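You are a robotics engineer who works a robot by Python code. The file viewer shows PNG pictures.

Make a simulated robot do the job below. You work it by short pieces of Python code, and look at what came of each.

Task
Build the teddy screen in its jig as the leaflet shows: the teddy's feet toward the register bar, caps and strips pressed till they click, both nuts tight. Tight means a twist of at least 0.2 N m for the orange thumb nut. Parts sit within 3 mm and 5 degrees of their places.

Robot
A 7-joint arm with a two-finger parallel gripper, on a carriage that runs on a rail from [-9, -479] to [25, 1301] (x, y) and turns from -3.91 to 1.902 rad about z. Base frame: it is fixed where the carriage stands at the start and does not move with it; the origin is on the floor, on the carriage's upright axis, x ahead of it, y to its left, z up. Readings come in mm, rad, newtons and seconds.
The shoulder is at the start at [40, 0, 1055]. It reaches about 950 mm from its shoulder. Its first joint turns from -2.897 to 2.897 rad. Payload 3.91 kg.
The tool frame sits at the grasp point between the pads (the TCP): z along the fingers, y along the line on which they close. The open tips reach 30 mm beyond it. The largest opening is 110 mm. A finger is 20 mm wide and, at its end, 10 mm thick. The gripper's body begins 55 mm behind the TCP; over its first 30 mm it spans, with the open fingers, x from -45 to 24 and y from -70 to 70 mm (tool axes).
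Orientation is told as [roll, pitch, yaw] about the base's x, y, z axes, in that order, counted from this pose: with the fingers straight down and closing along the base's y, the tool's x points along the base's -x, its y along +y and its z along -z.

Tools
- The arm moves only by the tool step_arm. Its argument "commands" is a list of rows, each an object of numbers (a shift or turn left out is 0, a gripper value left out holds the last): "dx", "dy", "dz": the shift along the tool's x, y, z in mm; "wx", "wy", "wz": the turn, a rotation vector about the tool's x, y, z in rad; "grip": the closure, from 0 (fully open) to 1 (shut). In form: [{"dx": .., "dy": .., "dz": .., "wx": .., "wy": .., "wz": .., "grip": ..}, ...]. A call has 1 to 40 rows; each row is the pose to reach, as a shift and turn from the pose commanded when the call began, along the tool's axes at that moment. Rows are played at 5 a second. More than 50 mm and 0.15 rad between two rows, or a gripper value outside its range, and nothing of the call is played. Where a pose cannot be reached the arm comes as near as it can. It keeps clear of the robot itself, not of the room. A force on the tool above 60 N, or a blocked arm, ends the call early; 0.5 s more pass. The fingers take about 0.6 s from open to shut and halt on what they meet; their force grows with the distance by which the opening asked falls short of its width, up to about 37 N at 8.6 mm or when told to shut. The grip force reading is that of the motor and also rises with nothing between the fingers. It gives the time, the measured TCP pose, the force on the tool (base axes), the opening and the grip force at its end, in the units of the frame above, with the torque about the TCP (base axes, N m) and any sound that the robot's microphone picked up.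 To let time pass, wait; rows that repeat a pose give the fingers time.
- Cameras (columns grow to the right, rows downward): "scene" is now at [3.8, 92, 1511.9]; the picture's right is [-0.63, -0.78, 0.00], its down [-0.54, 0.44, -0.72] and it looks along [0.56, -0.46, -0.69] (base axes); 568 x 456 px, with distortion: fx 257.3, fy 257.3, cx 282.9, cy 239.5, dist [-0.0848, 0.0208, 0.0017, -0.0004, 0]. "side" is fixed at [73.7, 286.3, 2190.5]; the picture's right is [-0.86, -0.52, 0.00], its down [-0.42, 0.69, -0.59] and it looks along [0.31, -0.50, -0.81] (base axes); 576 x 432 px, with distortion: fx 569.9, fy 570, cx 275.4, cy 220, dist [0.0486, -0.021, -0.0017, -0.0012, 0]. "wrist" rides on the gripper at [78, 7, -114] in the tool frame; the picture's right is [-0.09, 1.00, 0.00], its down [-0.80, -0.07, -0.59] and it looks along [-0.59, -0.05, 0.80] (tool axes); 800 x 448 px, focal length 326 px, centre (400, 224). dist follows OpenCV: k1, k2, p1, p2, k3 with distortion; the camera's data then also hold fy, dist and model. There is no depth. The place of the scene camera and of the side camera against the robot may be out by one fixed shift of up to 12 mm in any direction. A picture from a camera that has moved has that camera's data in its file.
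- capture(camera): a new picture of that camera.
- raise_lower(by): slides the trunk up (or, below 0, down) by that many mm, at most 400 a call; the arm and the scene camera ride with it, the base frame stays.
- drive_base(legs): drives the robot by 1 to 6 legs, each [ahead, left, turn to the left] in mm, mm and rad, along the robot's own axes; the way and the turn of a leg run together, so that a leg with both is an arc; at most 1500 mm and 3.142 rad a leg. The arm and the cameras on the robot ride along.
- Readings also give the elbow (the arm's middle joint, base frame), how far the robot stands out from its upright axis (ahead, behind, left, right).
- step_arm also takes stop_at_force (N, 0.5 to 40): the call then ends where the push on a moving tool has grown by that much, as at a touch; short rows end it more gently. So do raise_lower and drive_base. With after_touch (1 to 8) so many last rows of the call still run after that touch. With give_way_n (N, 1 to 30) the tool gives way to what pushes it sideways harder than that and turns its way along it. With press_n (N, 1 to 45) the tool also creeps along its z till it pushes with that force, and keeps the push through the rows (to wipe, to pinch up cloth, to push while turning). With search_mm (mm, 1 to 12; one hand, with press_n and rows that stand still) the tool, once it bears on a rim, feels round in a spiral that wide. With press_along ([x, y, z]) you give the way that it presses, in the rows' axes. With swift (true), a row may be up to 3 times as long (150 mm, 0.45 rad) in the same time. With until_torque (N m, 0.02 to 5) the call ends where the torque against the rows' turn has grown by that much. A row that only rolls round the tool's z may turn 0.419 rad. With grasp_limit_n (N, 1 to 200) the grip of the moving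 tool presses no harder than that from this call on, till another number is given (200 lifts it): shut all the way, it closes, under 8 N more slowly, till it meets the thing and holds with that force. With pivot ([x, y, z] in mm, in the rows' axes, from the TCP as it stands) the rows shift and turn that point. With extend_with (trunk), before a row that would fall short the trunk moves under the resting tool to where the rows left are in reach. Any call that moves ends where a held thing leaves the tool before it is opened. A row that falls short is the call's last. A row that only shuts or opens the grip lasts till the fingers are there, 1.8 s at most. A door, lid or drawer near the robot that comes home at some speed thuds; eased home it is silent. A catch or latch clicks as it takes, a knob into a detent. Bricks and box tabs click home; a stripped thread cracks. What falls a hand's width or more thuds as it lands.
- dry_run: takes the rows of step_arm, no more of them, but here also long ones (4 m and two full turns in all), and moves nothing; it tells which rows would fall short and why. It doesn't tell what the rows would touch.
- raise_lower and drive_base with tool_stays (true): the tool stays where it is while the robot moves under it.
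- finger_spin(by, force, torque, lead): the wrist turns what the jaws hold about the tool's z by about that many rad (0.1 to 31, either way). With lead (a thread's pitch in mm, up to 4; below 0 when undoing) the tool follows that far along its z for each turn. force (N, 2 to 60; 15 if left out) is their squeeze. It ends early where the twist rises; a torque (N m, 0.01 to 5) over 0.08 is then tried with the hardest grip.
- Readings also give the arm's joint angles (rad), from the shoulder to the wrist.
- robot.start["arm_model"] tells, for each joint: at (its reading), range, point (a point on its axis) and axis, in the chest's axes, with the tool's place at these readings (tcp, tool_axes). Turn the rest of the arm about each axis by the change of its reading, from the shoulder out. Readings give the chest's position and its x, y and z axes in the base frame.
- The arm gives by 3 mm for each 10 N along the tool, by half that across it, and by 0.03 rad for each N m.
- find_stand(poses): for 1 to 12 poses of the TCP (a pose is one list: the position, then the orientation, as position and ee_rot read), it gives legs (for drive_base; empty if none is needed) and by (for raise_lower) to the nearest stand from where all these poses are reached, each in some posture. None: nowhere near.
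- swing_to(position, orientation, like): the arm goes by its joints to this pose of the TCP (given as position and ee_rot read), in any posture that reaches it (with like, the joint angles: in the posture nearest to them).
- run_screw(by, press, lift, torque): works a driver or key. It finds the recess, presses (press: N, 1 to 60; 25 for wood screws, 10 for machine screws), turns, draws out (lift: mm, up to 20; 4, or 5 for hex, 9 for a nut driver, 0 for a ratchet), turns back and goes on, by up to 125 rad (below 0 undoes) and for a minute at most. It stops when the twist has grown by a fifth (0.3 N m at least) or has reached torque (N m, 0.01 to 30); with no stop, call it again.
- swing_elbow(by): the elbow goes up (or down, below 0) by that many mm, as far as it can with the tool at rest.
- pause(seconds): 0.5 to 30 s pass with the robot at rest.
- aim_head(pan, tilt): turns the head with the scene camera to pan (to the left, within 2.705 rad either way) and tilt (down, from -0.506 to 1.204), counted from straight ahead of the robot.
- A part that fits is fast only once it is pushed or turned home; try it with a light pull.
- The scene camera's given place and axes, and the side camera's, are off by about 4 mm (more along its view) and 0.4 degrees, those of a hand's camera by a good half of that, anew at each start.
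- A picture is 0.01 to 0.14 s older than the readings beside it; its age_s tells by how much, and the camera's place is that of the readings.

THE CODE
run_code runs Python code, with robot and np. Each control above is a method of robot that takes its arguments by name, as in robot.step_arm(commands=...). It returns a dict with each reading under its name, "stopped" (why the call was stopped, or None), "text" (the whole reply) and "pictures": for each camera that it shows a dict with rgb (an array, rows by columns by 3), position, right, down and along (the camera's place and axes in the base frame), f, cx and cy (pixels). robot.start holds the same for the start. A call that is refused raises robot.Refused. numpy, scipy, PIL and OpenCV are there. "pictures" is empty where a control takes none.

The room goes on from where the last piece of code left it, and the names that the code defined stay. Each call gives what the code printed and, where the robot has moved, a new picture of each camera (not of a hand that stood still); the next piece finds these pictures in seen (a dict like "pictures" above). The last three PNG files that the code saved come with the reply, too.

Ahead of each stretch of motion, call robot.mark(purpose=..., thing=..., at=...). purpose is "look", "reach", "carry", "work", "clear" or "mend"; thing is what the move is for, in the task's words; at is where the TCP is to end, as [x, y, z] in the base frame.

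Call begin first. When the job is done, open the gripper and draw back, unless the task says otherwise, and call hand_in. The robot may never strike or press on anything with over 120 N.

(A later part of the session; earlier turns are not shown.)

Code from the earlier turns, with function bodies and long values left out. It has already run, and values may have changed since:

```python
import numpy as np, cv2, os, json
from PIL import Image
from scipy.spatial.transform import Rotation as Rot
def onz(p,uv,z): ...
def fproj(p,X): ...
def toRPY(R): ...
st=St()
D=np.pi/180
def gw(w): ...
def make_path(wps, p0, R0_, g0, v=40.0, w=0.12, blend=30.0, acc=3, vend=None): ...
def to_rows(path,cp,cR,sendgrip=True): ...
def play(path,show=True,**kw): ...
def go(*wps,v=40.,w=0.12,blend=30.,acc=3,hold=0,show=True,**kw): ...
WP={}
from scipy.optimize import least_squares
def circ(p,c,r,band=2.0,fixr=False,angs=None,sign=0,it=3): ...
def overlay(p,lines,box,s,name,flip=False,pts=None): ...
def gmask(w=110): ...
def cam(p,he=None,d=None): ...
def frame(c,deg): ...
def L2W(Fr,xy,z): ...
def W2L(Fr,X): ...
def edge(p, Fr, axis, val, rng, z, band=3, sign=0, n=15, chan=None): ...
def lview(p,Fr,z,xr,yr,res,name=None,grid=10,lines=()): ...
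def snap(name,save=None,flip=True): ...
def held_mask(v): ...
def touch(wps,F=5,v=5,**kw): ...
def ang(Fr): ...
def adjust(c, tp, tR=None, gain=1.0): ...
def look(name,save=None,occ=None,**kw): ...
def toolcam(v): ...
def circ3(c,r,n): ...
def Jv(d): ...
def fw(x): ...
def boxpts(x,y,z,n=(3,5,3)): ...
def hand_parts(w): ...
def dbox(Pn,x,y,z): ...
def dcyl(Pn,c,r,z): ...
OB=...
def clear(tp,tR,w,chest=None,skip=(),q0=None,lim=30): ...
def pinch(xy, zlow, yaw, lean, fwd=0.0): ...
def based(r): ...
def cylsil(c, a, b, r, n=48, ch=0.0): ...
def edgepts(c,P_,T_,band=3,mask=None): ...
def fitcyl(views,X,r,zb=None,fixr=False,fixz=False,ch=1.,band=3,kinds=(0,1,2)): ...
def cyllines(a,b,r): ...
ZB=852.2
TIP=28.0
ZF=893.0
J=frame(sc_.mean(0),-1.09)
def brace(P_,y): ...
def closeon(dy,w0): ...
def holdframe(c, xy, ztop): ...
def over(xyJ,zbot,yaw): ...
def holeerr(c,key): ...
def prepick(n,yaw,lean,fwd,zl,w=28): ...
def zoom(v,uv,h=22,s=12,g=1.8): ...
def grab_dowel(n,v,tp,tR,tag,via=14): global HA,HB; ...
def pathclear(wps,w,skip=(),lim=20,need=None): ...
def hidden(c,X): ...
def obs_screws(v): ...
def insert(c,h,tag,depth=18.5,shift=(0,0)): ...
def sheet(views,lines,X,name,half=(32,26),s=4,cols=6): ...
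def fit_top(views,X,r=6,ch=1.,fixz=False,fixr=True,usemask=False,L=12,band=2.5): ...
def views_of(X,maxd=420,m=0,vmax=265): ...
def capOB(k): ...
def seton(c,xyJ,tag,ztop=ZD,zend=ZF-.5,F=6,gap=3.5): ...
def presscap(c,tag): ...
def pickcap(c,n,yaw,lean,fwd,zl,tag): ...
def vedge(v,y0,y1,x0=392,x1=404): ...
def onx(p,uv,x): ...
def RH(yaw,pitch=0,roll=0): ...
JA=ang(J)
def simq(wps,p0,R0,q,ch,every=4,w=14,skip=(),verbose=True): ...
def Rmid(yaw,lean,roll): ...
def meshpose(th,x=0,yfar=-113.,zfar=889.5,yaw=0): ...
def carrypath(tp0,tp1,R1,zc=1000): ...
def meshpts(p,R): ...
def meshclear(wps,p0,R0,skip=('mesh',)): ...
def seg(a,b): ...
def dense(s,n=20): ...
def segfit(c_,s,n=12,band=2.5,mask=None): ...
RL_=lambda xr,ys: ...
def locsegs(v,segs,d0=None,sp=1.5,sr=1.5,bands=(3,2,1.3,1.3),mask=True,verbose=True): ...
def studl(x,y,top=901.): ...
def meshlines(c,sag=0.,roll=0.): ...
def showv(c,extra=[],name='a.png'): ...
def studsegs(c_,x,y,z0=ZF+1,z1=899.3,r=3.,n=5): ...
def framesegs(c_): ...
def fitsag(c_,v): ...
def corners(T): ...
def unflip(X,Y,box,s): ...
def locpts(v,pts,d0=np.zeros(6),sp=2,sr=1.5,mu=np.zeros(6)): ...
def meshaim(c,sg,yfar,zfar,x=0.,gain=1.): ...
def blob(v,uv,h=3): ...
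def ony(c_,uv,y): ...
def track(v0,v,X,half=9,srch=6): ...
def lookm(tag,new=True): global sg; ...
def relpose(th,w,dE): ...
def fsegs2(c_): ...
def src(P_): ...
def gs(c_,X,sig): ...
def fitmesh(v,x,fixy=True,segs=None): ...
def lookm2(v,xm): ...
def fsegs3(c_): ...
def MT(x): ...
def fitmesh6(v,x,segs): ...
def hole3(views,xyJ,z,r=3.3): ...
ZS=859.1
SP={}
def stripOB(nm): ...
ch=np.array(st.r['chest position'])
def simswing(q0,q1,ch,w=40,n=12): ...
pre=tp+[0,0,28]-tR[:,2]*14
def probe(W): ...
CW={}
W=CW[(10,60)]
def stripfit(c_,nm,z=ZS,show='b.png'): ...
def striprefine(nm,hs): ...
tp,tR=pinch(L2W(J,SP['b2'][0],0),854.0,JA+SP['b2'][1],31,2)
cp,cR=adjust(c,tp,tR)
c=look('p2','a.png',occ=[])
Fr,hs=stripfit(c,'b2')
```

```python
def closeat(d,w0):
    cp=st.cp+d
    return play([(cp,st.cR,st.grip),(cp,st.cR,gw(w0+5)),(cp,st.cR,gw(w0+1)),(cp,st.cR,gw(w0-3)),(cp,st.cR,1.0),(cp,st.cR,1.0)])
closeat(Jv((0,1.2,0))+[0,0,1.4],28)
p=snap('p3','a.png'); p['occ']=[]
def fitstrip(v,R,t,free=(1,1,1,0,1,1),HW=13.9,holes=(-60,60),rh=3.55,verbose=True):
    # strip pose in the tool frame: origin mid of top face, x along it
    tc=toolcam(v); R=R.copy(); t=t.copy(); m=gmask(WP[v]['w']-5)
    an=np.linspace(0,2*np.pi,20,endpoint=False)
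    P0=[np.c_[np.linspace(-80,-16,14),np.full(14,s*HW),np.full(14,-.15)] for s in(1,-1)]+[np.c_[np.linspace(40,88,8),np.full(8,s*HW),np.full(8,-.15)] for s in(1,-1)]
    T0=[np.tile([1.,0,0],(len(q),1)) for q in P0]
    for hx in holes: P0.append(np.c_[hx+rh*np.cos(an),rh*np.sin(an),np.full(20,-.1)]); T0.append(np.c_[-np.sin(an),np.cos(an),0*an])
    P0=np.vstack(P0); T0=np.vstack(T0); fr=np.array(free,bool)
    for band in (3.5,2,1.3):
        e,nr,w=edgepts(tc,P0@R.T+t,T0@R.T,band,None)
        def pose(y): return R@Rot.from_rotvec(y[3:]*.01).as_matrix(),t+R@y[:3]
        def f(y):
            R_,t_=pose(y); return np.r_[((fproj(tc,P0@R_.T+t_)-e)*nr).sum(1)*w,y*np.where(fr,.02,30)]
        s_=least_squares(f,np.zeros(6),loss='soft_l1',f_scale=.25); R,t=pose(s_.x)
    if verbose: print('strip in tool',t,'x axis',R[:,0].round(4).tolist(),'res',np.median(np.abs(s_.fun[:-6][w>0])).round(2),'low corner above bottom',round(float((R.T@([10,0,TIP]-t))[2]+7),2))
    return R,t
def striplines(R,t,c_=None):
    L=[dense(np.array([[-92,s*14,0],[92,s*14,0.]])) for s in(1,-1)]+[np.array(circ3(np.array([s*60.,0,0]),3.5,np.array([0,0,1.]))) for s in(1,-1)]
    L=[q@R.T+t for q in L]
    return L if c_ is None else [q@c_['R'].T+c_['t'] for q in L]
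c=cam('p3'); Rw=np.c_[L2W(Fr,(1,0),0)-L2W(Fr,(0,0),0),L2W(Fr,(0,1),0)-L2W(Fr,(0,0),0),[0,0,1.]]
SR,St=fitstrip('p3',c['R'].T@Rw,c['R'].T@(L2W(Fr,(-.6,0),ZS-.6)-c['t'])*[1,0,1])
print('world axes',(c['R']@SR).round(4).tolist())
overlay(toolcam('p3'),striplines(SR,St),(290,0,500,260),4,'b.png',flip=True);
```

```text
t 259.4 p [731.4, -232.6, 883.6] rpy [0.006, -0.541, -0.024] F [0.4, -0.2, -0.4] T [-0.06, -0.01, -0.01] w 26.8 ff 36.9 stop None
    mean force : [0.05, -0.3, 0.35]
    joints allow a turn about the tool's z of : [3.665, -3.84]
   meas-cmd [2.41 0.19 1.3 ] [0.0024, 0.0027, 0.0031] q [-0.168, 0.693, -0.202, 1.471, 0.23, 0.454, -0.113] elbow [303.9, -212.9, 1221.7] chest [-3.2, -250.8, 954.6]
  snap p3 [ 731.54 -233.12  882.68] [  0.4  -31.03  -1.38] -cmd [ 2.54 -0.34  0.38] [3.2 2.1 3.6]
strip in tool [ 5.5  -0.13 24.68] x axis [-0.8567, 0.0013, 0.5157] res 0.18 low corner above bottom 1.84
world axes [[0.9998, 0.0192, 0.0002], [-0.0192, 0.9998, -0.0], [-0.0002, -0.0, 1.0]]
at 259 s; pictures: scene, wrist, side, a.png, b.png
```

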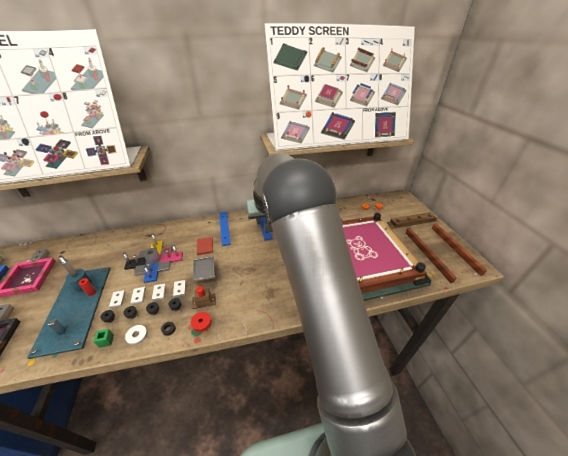

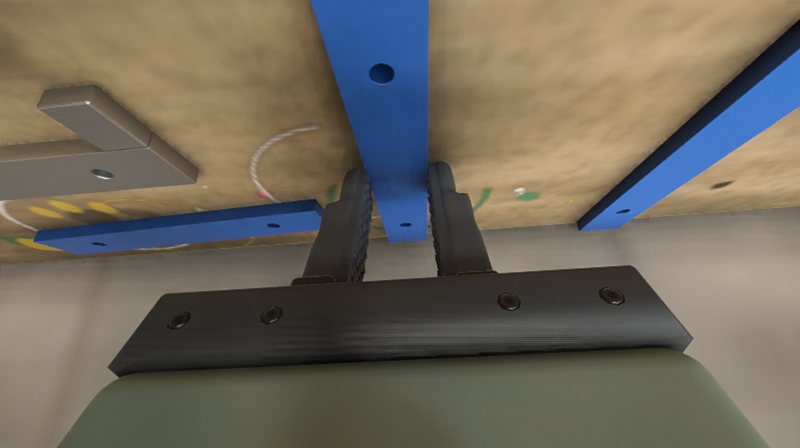

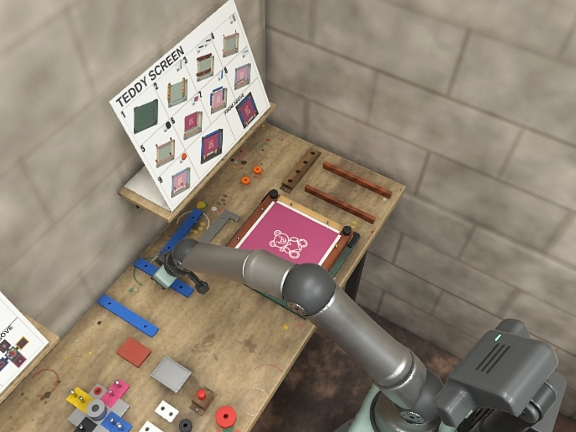

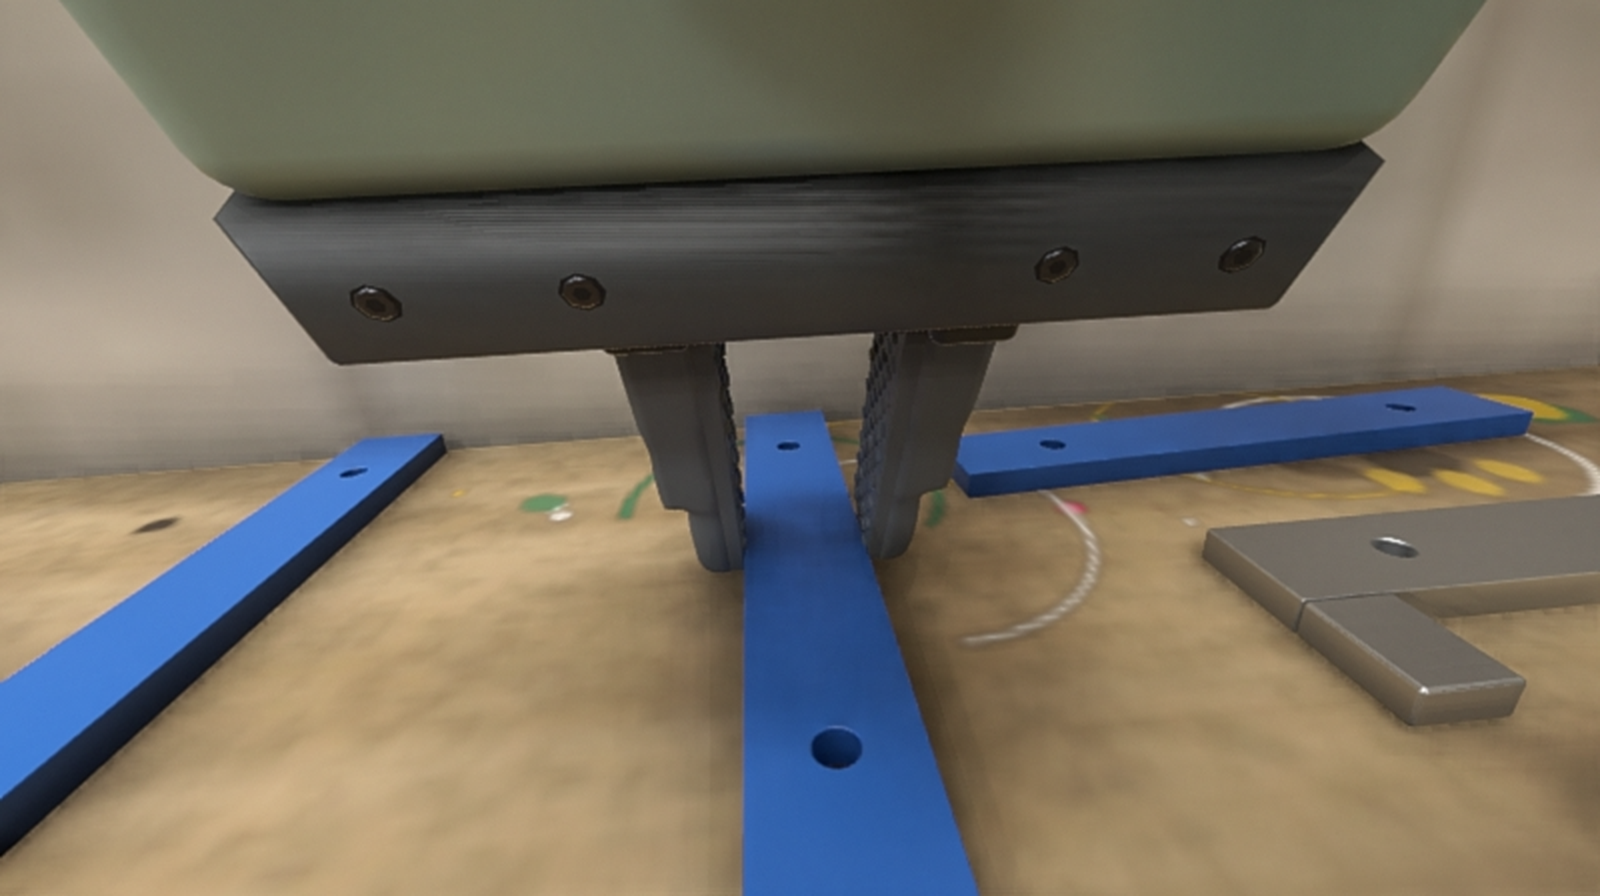

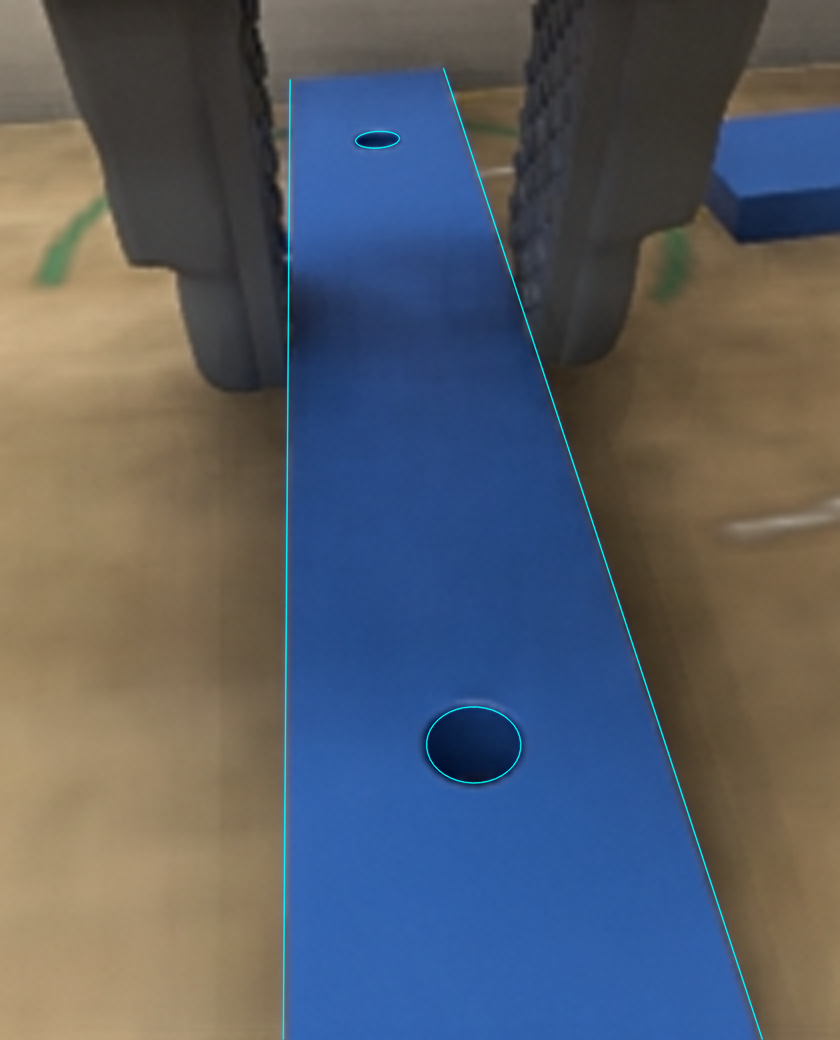

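```python
def stripover(xyJ,zbot,yawJ):
    Rw=Rot.from_rotvec([0,0,(JA+yawJ)*D]).as_matrix(); R=Rw@SR.T; return L2W(J,xyJ,zbot+7)-R@St,R
def heldclear(wps,skip=(),box=((-92,92),(-14,14),(-7,0))):
    worst={}; P0=boxpts(*box,(15,3,2))@SR.T+St
    for p_,R_,g_ in make_path(wps,st.cp,st.cR,0,v=15):
        P_=P0@R_.T+p_; Pl=np.c_[W2L(J,P_),P_[:,2]]
        for o,fn in OB.items():
            if o not in skip and o!='bench': worst[o]=min(worst.get(o,999),round(float(fn(Pl).min())))
    print('held',sorted((d,o) for o,d in worst.items())[:6])
OB.pop('b2')
SR=SR@Rot.from_rotvec([-np.arctan2(SR[1,2],np.hypot(SR[0,2],SR[2,2]))*0,0,0]).as_matrix()
tp,tR=stripover((0,148),914,0)
wps=[(st.cp+[-10,0,26],None),(st.cp+[-90,-22,64],None),(tp+[25,14,3],tR),(tp,tR)]
pathclear(wps,27); heldclear(wps)
robot.mark(purpose='carry',thing='blue strip',at=stripover((0,120),ZF,0)[0].round(1).tolist())
go(*wps,v=36,blend=22)
p=snap('p4','a.png'); p['occ']=[]
SR,St=fitstrip('p4',SR,St)
c=cam('p4')
lview(c,J,ZF,(-100,140),(60,170),.2,'b.png',grid=10);
```

```text
clear: [(13, ('fing', 'bench'))] q[0.03, 0.08, -0.2, 2.22, 0.38, 0.34, -0.53] e0.0 reach398
held [(14, 'back'), (14, 'dFL'), (17, 'steel'), (19, 'frame'), (20, 'dNL'), (33, 'b3')]
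t 262.1 p [497.1, -331.2, 944.6] rpy [0.006, -0.541, -0.022] F [-0.3, 0.0, -0.7] T [-0.05, 0.0, 0.01] w 26.8 ff 36.3 stop None
    joints allow a turn about the tool's z of : [4.189, -2.618]
   meas-cmd [ 1.66 -0.78 -0.38] [-0.0008, 0.0009, 0.0014] q [0.084, 0.087, -0.14, 2.208, 0.374, 0.335, -0.522] elbow [104.3, -263.6, 1330.5] chest [-3.1, -250.8, 954.6]
  snap p4 [ 497.98 -331.7   944.75] [  0.38 -31.04  -1.39] -cmd [ 2.54 -1.28 -0.23] [-0.3  0.2 -0.6]
strip in tool [ 5.43 -0.18 24.85] x axis [-0.8571, 0.0012, 0.5151] res 0.17 low corner above bottom 1.95
at 262 s; pictures: scene, wrist, side, a.png, b.png
```

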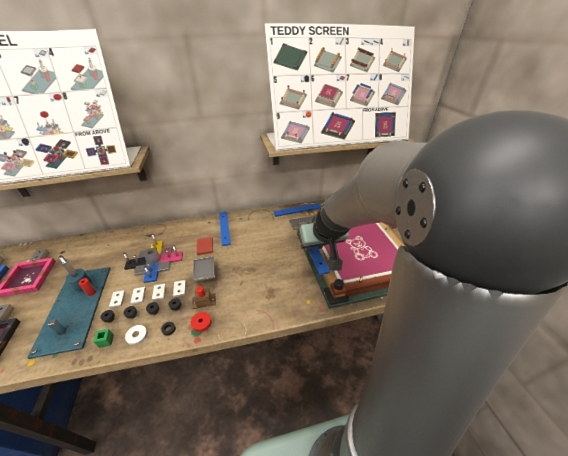

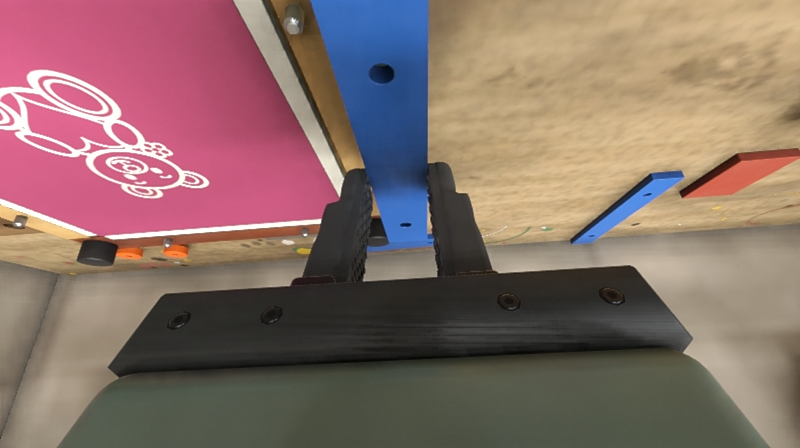

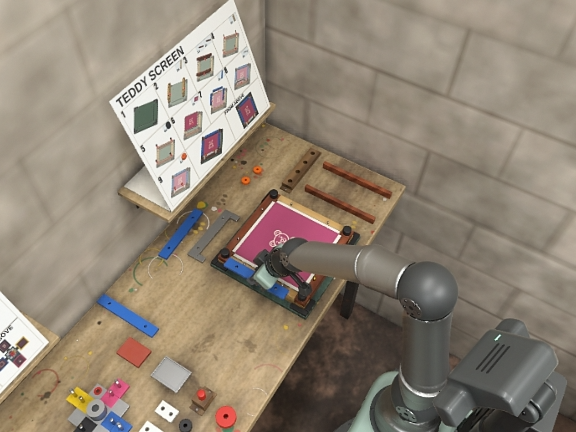

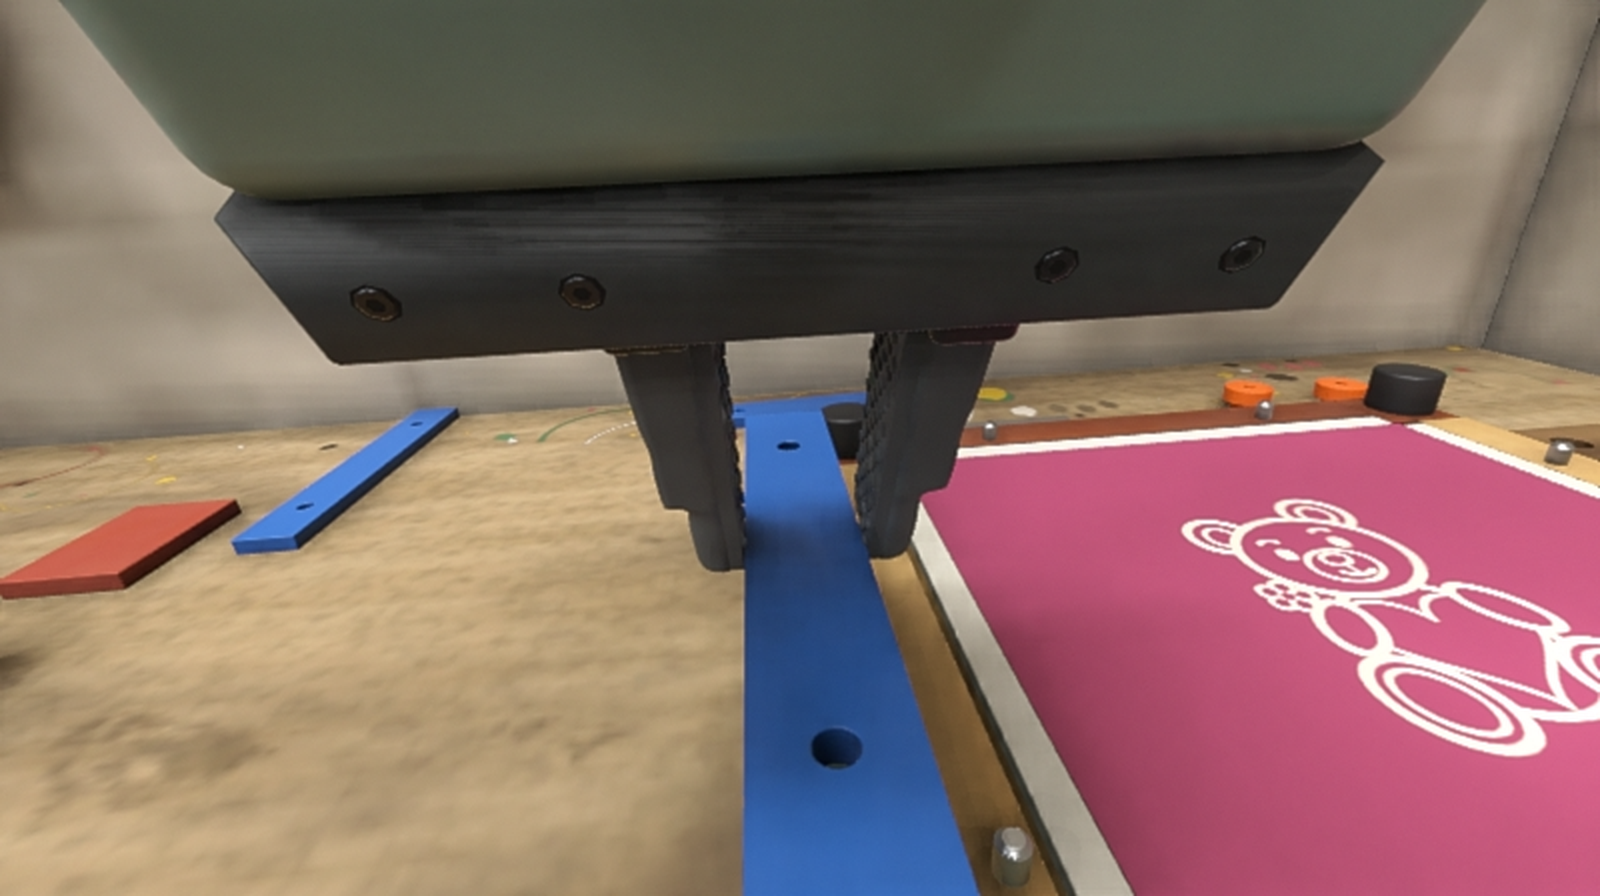

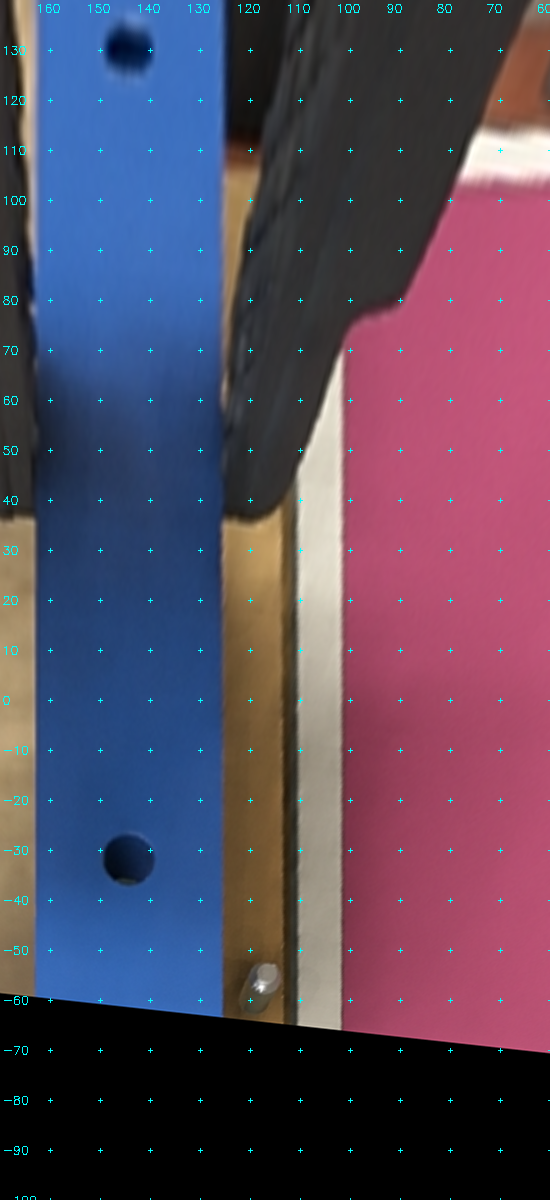

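```python
import inspect
print(st.p, st.cp, toRPY(st.R))
print(SR,St)
```

```text
[ 497.1 -331.2  944.6] [ 495.44 -330.42  944.98] [ 0.01 -0.54 -0.02]
[[-0.86  0.   -0.52]
 [ 0.    1.    0.01]
 [ 0.52  0.   -0.86]] [ 5.43 -0.18 24.85]
at 262 s; pictures: none, as the robot has not moved
```

```python
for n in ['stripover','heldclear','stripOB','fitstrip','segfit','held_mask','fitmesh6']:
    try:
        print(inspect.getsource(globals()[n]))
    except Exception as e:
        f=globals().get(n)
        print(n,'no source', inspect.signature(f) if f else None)
print(MT if not isinstance(MT,np.ndarray) else MT.shape)
c=cam('p4')
L=[dense(seg((-105,y,893),(105,y,893))) for y in (135,113)]+[dense(seg((-105,y,893),(105,y,893))) for y in (-135,-113)]
for x,y in [(-60,120),(60,120),(120,60),(120,-60),(-60,-120),(60,-120)]:
    L+=[dense(s) for s,n in studsegs(c,x,y,893,901)]
L+=striplines(SR,St,c)
overlay(c,L,(0,0,800,448),2,'a.png',flip=True);
```

```text
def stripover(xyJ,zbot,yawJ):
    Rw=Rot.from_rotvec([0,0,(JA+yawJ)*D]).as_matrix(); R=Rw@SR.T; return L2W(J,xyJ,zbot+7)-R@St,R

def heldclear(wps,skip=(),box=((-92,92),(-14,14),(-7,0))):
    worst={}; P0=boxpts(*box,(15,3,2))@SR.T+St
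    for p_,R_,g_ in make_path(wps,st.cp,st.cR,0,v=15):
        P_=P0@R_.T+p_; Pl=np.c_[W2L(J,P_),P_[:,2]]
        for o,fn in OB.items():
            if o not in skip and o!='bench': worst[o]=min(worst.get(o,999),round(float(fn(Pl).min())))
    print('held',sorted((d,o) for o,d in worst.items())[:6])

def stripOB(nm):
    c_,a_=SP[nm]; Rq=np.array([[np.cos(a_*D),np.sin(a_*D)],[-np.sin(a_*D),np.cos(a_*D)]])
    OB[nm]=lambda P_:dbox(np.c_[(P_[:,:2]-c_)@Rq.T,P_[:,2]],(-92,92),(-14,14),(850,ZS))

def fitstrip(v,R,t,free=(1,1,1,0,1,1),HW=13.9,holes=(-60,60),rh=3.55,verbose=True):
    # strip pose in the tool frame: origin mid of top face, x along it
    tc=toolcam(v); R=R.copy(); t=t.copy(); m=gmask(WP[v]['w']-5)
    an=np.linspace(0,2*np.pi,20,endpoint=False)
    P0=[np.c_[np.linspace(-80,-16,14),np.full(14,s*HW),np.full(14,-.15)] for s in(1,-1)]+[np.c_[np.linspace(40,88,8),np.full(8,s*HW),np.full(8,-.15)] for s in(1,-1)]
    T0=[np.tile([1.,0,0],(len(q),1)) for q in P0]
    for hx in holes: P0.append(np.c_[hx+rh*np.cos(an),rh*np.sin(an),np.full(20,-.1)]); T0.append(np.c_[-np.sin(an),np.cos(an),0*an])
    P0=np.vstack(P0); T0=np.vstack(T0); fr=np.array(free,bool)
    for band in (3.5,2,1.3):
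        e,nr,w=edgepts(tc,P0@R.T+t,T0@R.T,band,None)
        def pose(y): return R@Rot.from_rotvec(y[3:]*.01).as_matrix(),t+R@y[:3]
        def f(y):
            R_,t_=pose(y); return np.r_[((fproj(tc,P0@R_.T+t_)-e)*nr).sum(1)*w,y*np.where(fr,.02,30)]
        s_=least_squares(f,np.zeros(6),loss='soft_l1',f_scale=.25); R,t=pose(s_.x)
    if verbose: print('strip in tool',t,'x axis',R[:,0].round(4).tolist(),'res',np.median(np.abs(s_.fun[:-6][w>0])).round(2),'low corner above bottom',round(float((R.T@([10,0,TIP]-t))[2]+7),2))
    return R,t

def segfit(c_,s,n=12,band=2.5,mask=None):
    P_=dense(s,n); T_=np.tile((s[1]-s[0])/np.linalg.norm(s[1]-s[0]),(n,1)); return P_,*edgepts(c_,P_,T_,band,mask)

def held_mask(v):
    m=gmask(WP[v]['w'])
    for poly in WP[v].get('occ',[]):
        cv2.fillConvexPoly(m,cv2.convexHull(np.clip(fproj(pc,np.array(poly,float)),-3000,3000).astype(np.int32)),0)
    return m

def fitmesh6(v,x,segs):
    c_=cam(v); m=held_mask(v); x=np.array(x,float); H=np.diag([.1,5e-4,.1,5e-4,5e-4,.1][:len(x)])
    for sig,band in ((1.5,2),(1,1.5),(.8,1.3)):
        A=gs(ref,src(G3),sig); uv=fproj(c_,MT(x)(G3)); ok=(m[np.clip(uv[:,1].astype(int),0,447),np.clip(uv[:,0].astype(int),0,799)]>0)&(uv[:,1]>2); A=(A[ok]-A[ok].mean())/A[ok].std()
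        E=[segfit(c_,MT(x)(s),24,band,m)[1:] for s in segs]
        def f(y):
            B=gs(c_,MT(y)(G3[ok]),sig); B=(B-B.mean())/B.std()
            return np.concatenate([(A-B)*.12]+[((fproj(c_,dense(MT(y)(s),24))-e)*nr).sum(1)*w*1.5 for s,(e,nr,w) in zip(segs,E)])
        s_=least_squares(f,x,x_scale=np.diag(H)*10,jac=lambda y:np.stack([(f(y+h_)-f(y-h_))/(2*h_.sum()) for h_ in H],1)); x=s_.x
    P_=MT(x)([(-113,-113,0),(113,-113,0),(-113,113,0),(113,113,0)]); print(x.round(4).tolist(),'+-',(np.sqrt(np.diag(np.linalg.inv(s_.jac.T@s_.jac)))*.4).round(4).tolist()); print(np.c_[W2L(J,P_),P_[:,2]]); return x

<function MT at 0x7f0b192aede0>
at 262 s; pictures: a.png
```

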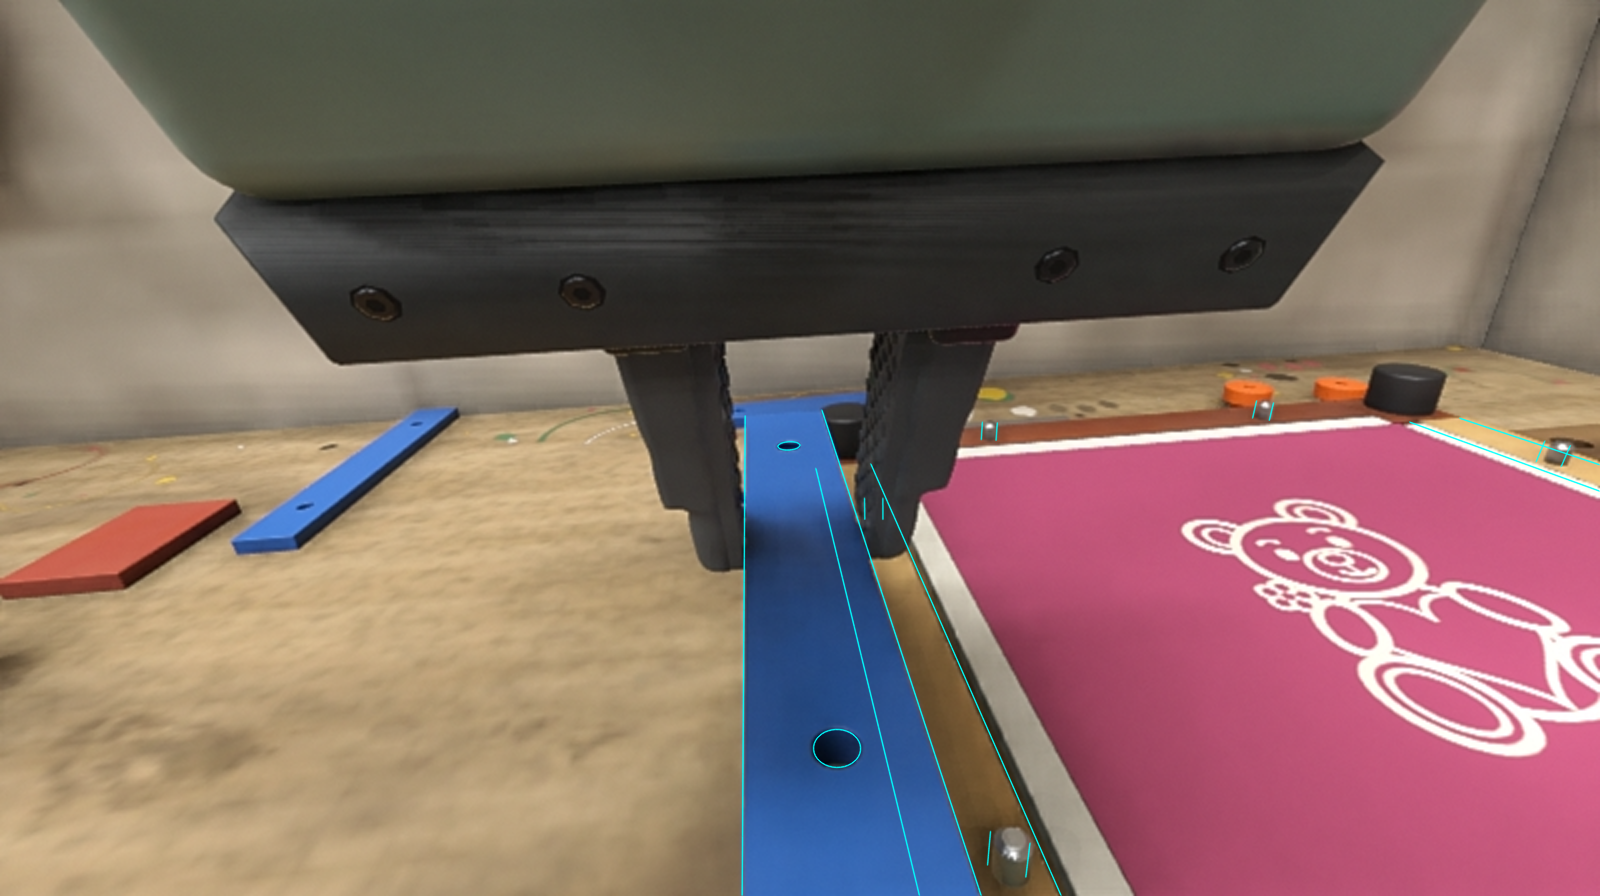

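```python
ims=[]
for x,y in [(-60,120),(120,60),(120,-60),(60,-120)]:
    uv=fproj(c,L2W(J,(x,y),897))[0]
    Ls=[dense(s) for s,n in studsegs(c,x,y,893,901)]+[np.array(circ3(L2W(J,(x,y),z),r,np.array([0,0,1.]))) for z,r in((901,2.2),(893,3))]
    hw=28 if x==-60 else 14
    im=overlay(c,Ls,(uv[0]-hw,uv[1]-hw,uv[0]+hw,uv[1]+hw),400/(2*hw),None,flip=True)
    im0=overlay(c,[],(uv[0]-hw,uv[1]-hw,uv[0]+hw,uv[1]+hw),400/(2*hw),None,flip=True)
    ims.append(np.vstack([cv2.resize(im,(400,400)),cv2.resize(im0,(400,400))]))
Image.fromarray(np.hstack(ims)).save('a.png')
```

```text
at 262 s; pictures: a.png
```

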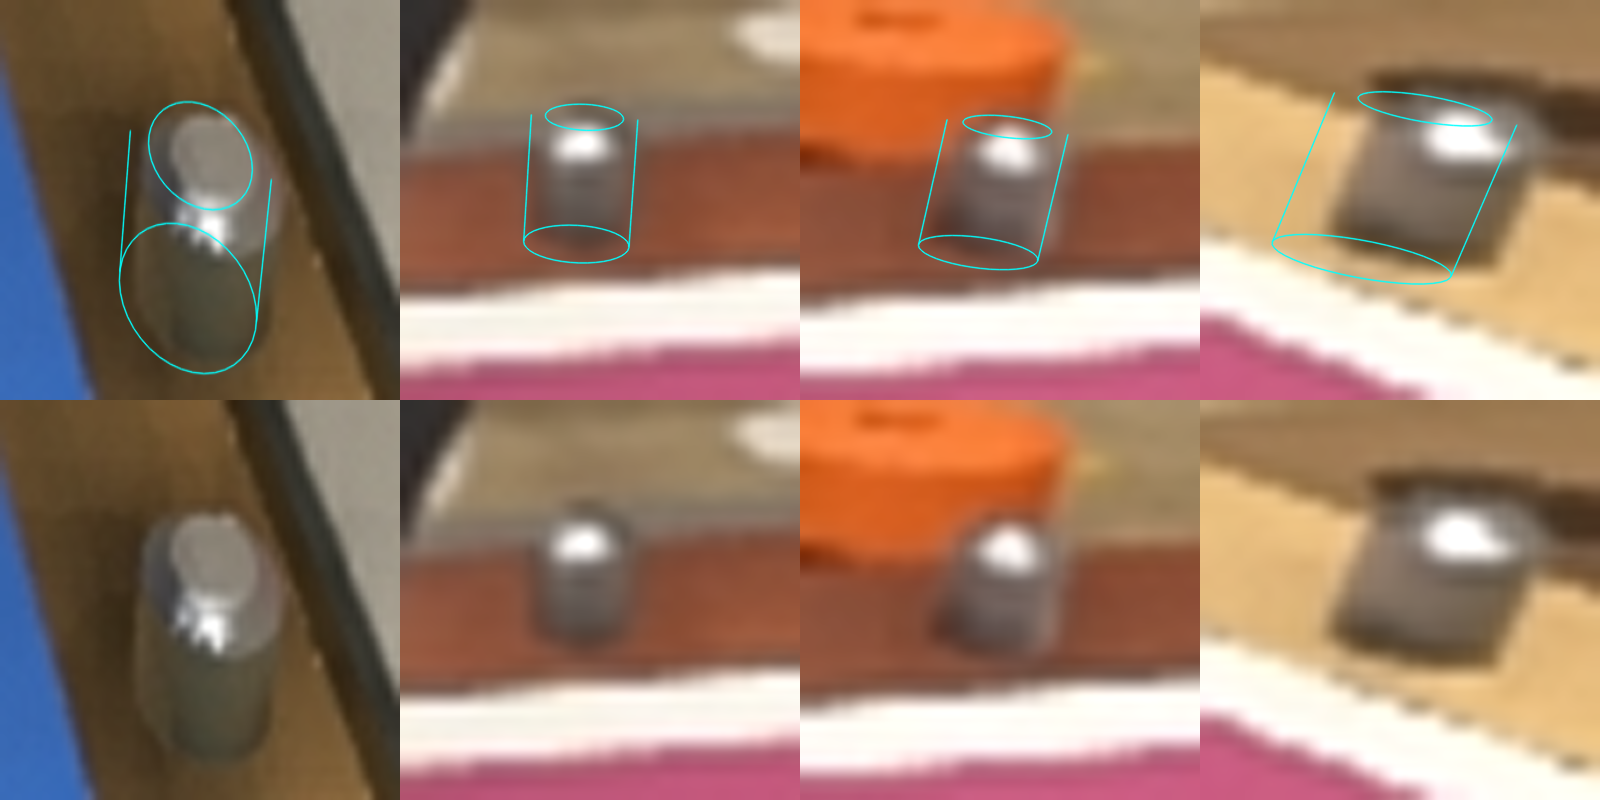

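```python
def boxof(c,x,y,hw):
    uv=fproj(c,L2W(J,(x,y),897))[0]; return [int(b) for b in (uv[0]-hw,uv[1]-hw,uv[0]+hw,uv[1]+hw)]
pts=[(L2W(J,(-60,120),901),unflip(213,157,boxof(c,-60,120,28),400/56)),
     (L2W(J,(120,60),901),unflip(585-400,117,boxof(c,120,60,14),400/28)),
     (L2W(J,(120,-60),901),unflip(1020-800,122,boxof(c,120,-60,14),400/28)),
     (L2W(J,(60,-120),901),unflip(1472-1200,110,boxof(c,60,-120,14),400/28))]
d=locpts('p4',pts)
WP['p4']['d']=d; c=cam('p4')
for z in (893,):
    print('rim',edge(c,J,1,113,(-62,-25),z,band=1.5))
print('border outer',edge(c,J,1,110.5,(-62,10),891,band=1.5),'inner',edge(c,J,1,101.5,(-62,30),891,band=2))
S0=c['t']+c['R']@St; Rs=c['R']@SR
print(W2L(J,S0),S0[2]-7,'axes',Rs.round(4).tolist(), np.arctan2(Rs[1,0],Rs[0,0])/D-JA)
lview(c,J,893,(-70,130),(80,150),.2,'a.png')
```

```text
[ 1.83 -0.27 -0.87 -0.25 -0.53 -0.42] [ 0.4 -0.2 -1.   0.3 -1.1 -0.3  0.9  0.5  0.9 -0.1 -0.4 -0.2 -0.4 -0.3]
rim (np.float64(113.58), np.float64(0.18), 0.04)
border outer (np.float64(109.83), np.float64(-0.03), 0.04) inner (np.float64(101.01), np.float64(-0.12), 0.04)
[  4.55 146.46] 912.7882476723333 axes [[0.9998, 0.0201, -0.0011], [-0.0201, 0.9998, 0.0005], [0.0011, -0.0005, 1.0]] -0.058924105524744474
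at 262 s; pictures: a.png
```

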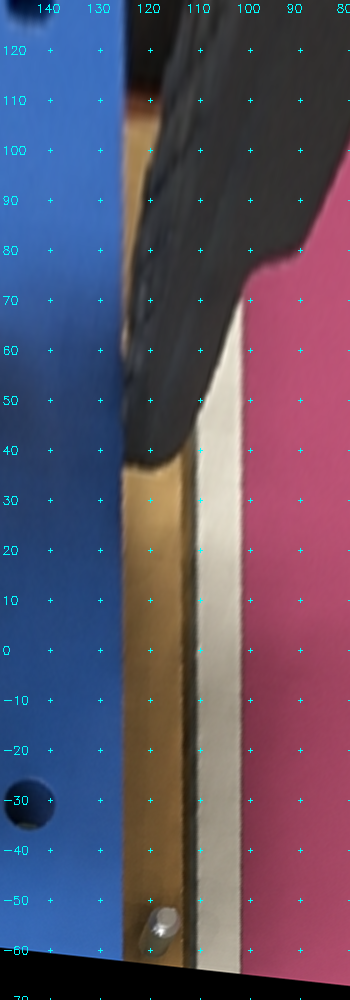

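```python
tp,tR=stripover((0,120),904.3,0)
cp,cR=adjust(c,tp,tR)
print(cp,st.cp,(Rot.from_matrix(cR@st.cR.T).as_rotvec()*1e3).round(1))
mid=np.r_[cp[:2]+(st.cp[:2]-cp[:2])*.15,cp[2]+4]
heldclear([(mid,cR),(cp,cR)])
robot.mark(purpose='carry',thing='blue strip',at=(cp-[0,0,11]).round(1).tolist())
r=go((mid,cR),(cp,cR),v=25,blend=6,acc=2,hold=1)
p=snap('p5','a.png'); p['occ']=[]
```

```text
[ 490.41 -356.81  936.51] [ 495.44 -330.42  944.98] [0.5 1.1 1. ]
held [(3, 'steel'), (11, 'frame'), (12, 'dNL'), (18, 'dFL'), (30, 'blocks'), (39, 'jig')]
t 263.2 p [493.1, -357.6, 936.2] rpy [0.006, -0.541, -0.022] F [0.6, 0.2, -0.2] T [-0.04, -0.01, -0.01] w 26.8 ff 36.7 stop None
    joints allow a turn about the tool's z of : [4.363, -3.84]
   meas-cmd [ 2.69 -0.79 -0.31] [-0.0014, -0.0002, 0.0004] q [0.162, 0.105, -0.133, 2.213, 0.497, 0.337, -0.703] elbow [108.6, -270.2, 1330.6] chest [-3.1, -250.8, 954.6]
  snap p5 [ 493.29 -357.42  936.07] [  0.35 -31.02  -1.29] -cmd [ 2.88 -0.6  -0.43] [-1.3 -0.6 -0.1]
at 263 s; pictures: scene, wrist, side, a.png
```

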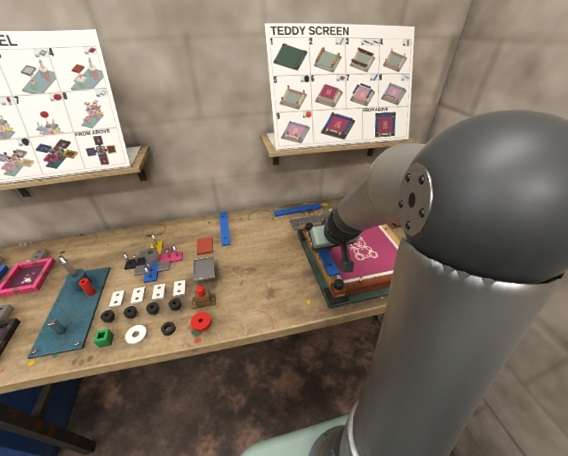

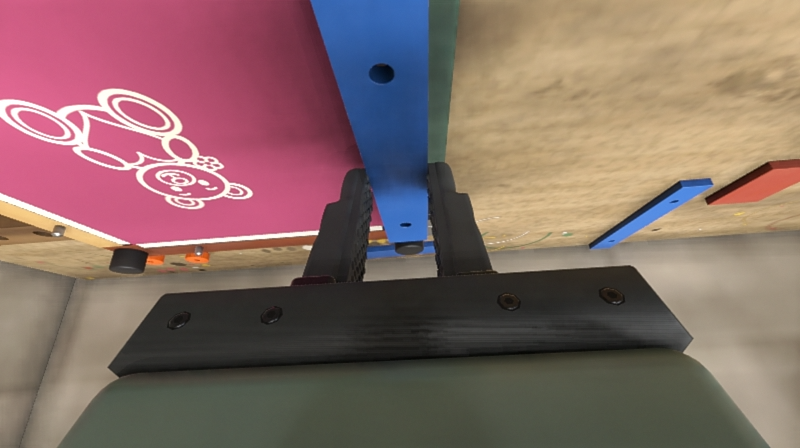

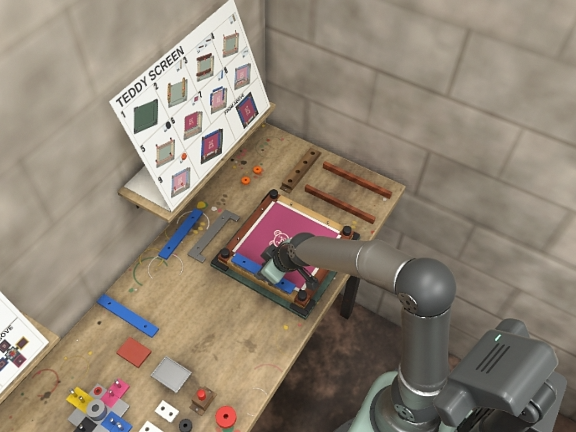

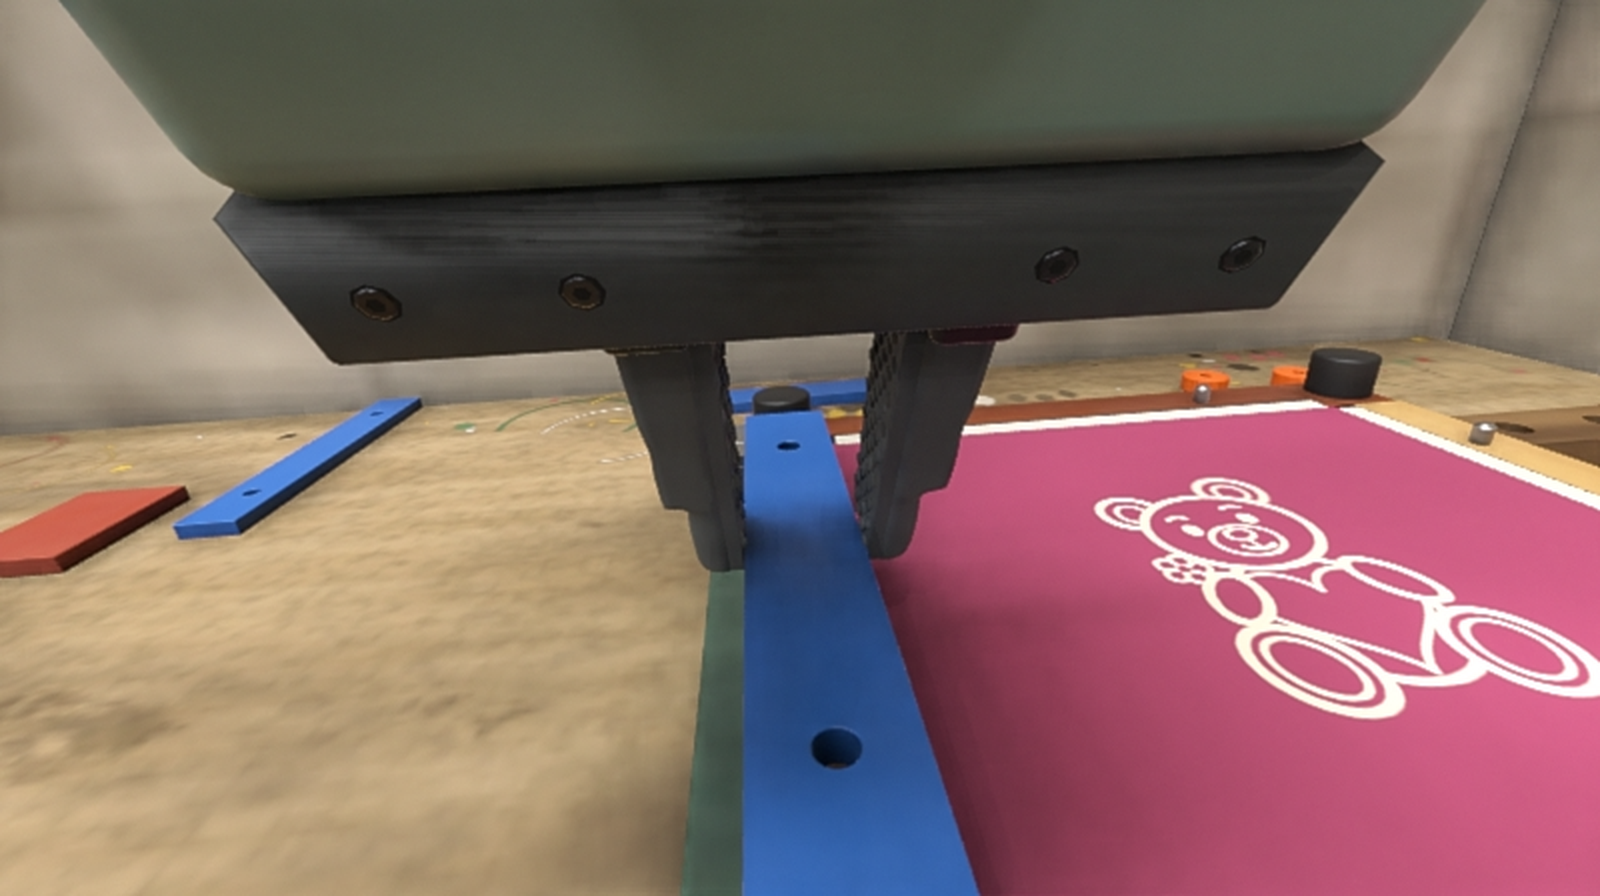

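```python
def grid3(xr,yr,z,res):
    X,Y=np.meshgrid(np.arange(xr[0],xr[1],res),np.arange(yr[0],yr[1],res),indexing='ij'); return L2W(J,np.stack([X,Y],-1),z)
def rect(c_,G):
    uv=fproj(c_,G.reshape(-1,3)).astype(np.float32).reshape(*G.shape[:2],2)
    g=c_['rgb'].astype(np.float32).mean(-1)
    return cv2.remap(g,uv[...,0],uv[...,1],cv2.INTER_CUBIC),uv
def okmask(c_,uv,m):
    return (uv[...,0]>3)&(uv[...,0]<796)&(uv[...,1]>3)&(uv[...,1]<444)&(m[np.clip(uv[...,1].astype(int),0,447),np.clip(uv[...,0].astype(int),0,799)]>0)
def matchpts(ref,v,regions,res=.4,half=9.,srch=5.,sig=1.2,minc=.8):
    # returns (X, uv in v) pairs from patches on known planes
    cr=cam(ref); cv_=cam(v); mr=held_mask(ref); mv=held_mask(v); out=[]
    for xr,yr,z in regions:
        G=grid3(xr,yr,z,res); A,ua=rect(cr,G); B,ub=rect(cv_,G); oa=okmask(cr,ua,mr); ob=okmask(cv_,ub,mv)
        hp=lambda I:cv2.GaussianBlur(I,(0,0),sig)-cv2.GaussianBlur(I,(0,0),12)
        A=hp(A);B=hp(B); h=int(half/res); s=int(srch/res)
        for i in range(h+s,G.shape[0]-h-s,h):
            for j in range(h+s,G.shape[1]-h-s,h):
                if not(oa[i-h:i+h+1,j-h:j+h+1].all() and ob[i-h-s//2:i+h+s//2+1,j-h-s//2:j+h+s//2+1].all()): continue
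                T=A[i-h:i+h+1,j-h:j+h+1]; M=cv2.matchTemplate(B[i-h-s:i+h+s+1,j-h-s:j+h+s+1],T,cv2.TM_CCOEFF_NORMED)
                a,b=np.unravel_index(M.argmax(),M.shape)
                if M.max()<minc or a in(0,2*s) or b in(0,2*s): continue
                Hs=-np.array([[M[a+1,b]-2*M[a,b]+M[a-1,b],(M[a+1,b+1]-M[a+1,b-1]-M[a-1,b+1]+M[a-1,b-1])/4],[0,M[a,b+1]-2*M[a,b]+M[a,b-1]]]); Hs[1,0]=Hs[0,1]
                if np.linalg.eigvalsh(Hs)[0]<=1e-4: continue
                o=np.linalg.solve(Hs,np.array([M[a+1,b]-M[a-1,b],M[a,b+1]-M[a,b-1]])/2)
                if np.abs(o).max()>1.5: continue
                dxy=(np.array([a,b])-s+o)*res; xy=W2L(J,G[i,j])
                W=np.linalg.cholesky(Hs/res**2/max(1-M.max(),.02)).T
                out.append((xy,z,fproj(cv_,L2W(J,xy+dxy,z))[0],W,M.max()))
    return out
def onzJ(c_,uv,z):
    return W2L(J,onz(c_,uv,z))
def relloc(ref,v,regions,d0=None,sp=1.5,sr=1.5,pts=(),it=2,**kw):
    WP[v]['d']=np.array(WP[ref]['d'] if d0 is None else d0,float); mu=WP[v]['d'].copy()
    for k in range(it):
        ms=matchpts(ref,v,regions,**kw); UV=np.array([m[2] for m in ms]); Z=np.array([m[1] for m in ms]); XY=np.array([m[0] for m in ms]); W=np.array([m[3] for m in ms])
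        def res_(y):
            c_=cam(v,None,y); ray=np.outer((UV[:,0]-c_['cx'])/c_['f'],c_['right'])+np.outer((UV[:,1]-c_['cy'])/c_['f'],c_['down'])+c_['along']
            P_=c_['position']+ray*((Z-c_['position'][2])/ray[:,2])[:,None]; return W2L(J,P_)-XY
        f=lambda y:np.concatenate([np.einsum('nij,nj->ni',W,res_(y)).ravel()*1.5,(y-mu)/np.array([sp]*3+[sr]*3)]+[(fproj(cam(v,None,y),X)[0]-uv)/.4 for X,uv in pts])
        s_=least_squares(f,WP[v]['d'],loss='soft_l1',f_scale=1.); WP[v]['d']=s_.x
    e=res_(s_.x); print('n',len(ms),{z:(int((Z==z).sum()),np.median(np.abs(e[Z==z]),0).round(2).tolist()) for z in set(Z)},'d',s_.x,'+-',np.sqrt(np.diag(np.linalg.inv(s_.jac.T@s_.jac))))
    return cam(v)
def stripocc(v,m=2,box=((-92,92),(-14,14),(-7,0))):
    WP[v]['occ']=[np.array([[x,y,z] for x in(max(box[0][0]-m,-92),box[0][1]+m) for y in(box[1][0]-m,box[1][1]+m) for z in box[2]])@SR.T+St]
def stripnow(c_):
    S0=c_['t']+c_['R']@St; Rs=c_['R']@SR
    print('strip centre',W2L(J,S0),'bottom',round(S0[2]-7,2),'yaw',round(np.arctan2(Rs[1,0],Rs[0,0])/D-JA,2),'tilt x,y (mrad)',(Rs[2,:2]*1e3).round(1),'holes',[np.r_[W2L(J,S0+Rs@[s*60,0,-7]),(S0+Rs@[s*60,0,-7])[2]].round(2).tolist() for s in(-1,1)])
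stripocc('p4');stripocc('p5')
ZM=891.
c=relloc('p4','p5',[((-70,70),(-60,60),ZM),((-90,140),(190,300),ZB)])
stripnow(c)
SR5,St5=fitstrip('p5',SR,St)
```

```text
n 242 {np.float64(891.0): (95, [0.03, 0.03]), np.float64(852.2): (147, [0.06, 0.08])} d [ 0.95 -0.62  0.4   1.12  0.56 -2.5 ] +- [0.03 0.04 0.02 0.15 0.24 0.23]
strip centre [ -0.56 120.31] bottom 905.37 yaw -0.09 tilt x,y (mrad) [-0.3  0.4] holes [[-60.56, 120.41, 905.39], [59.44, 120.21, 905.35]]
strip in tool [ 5.59 -0.12 24.42] x axis [-0.8561, 0.001, 0.5169] res 0.12 low corner above bottom 1.66
at 263 s; pictures: none, as the robot has not moved
```

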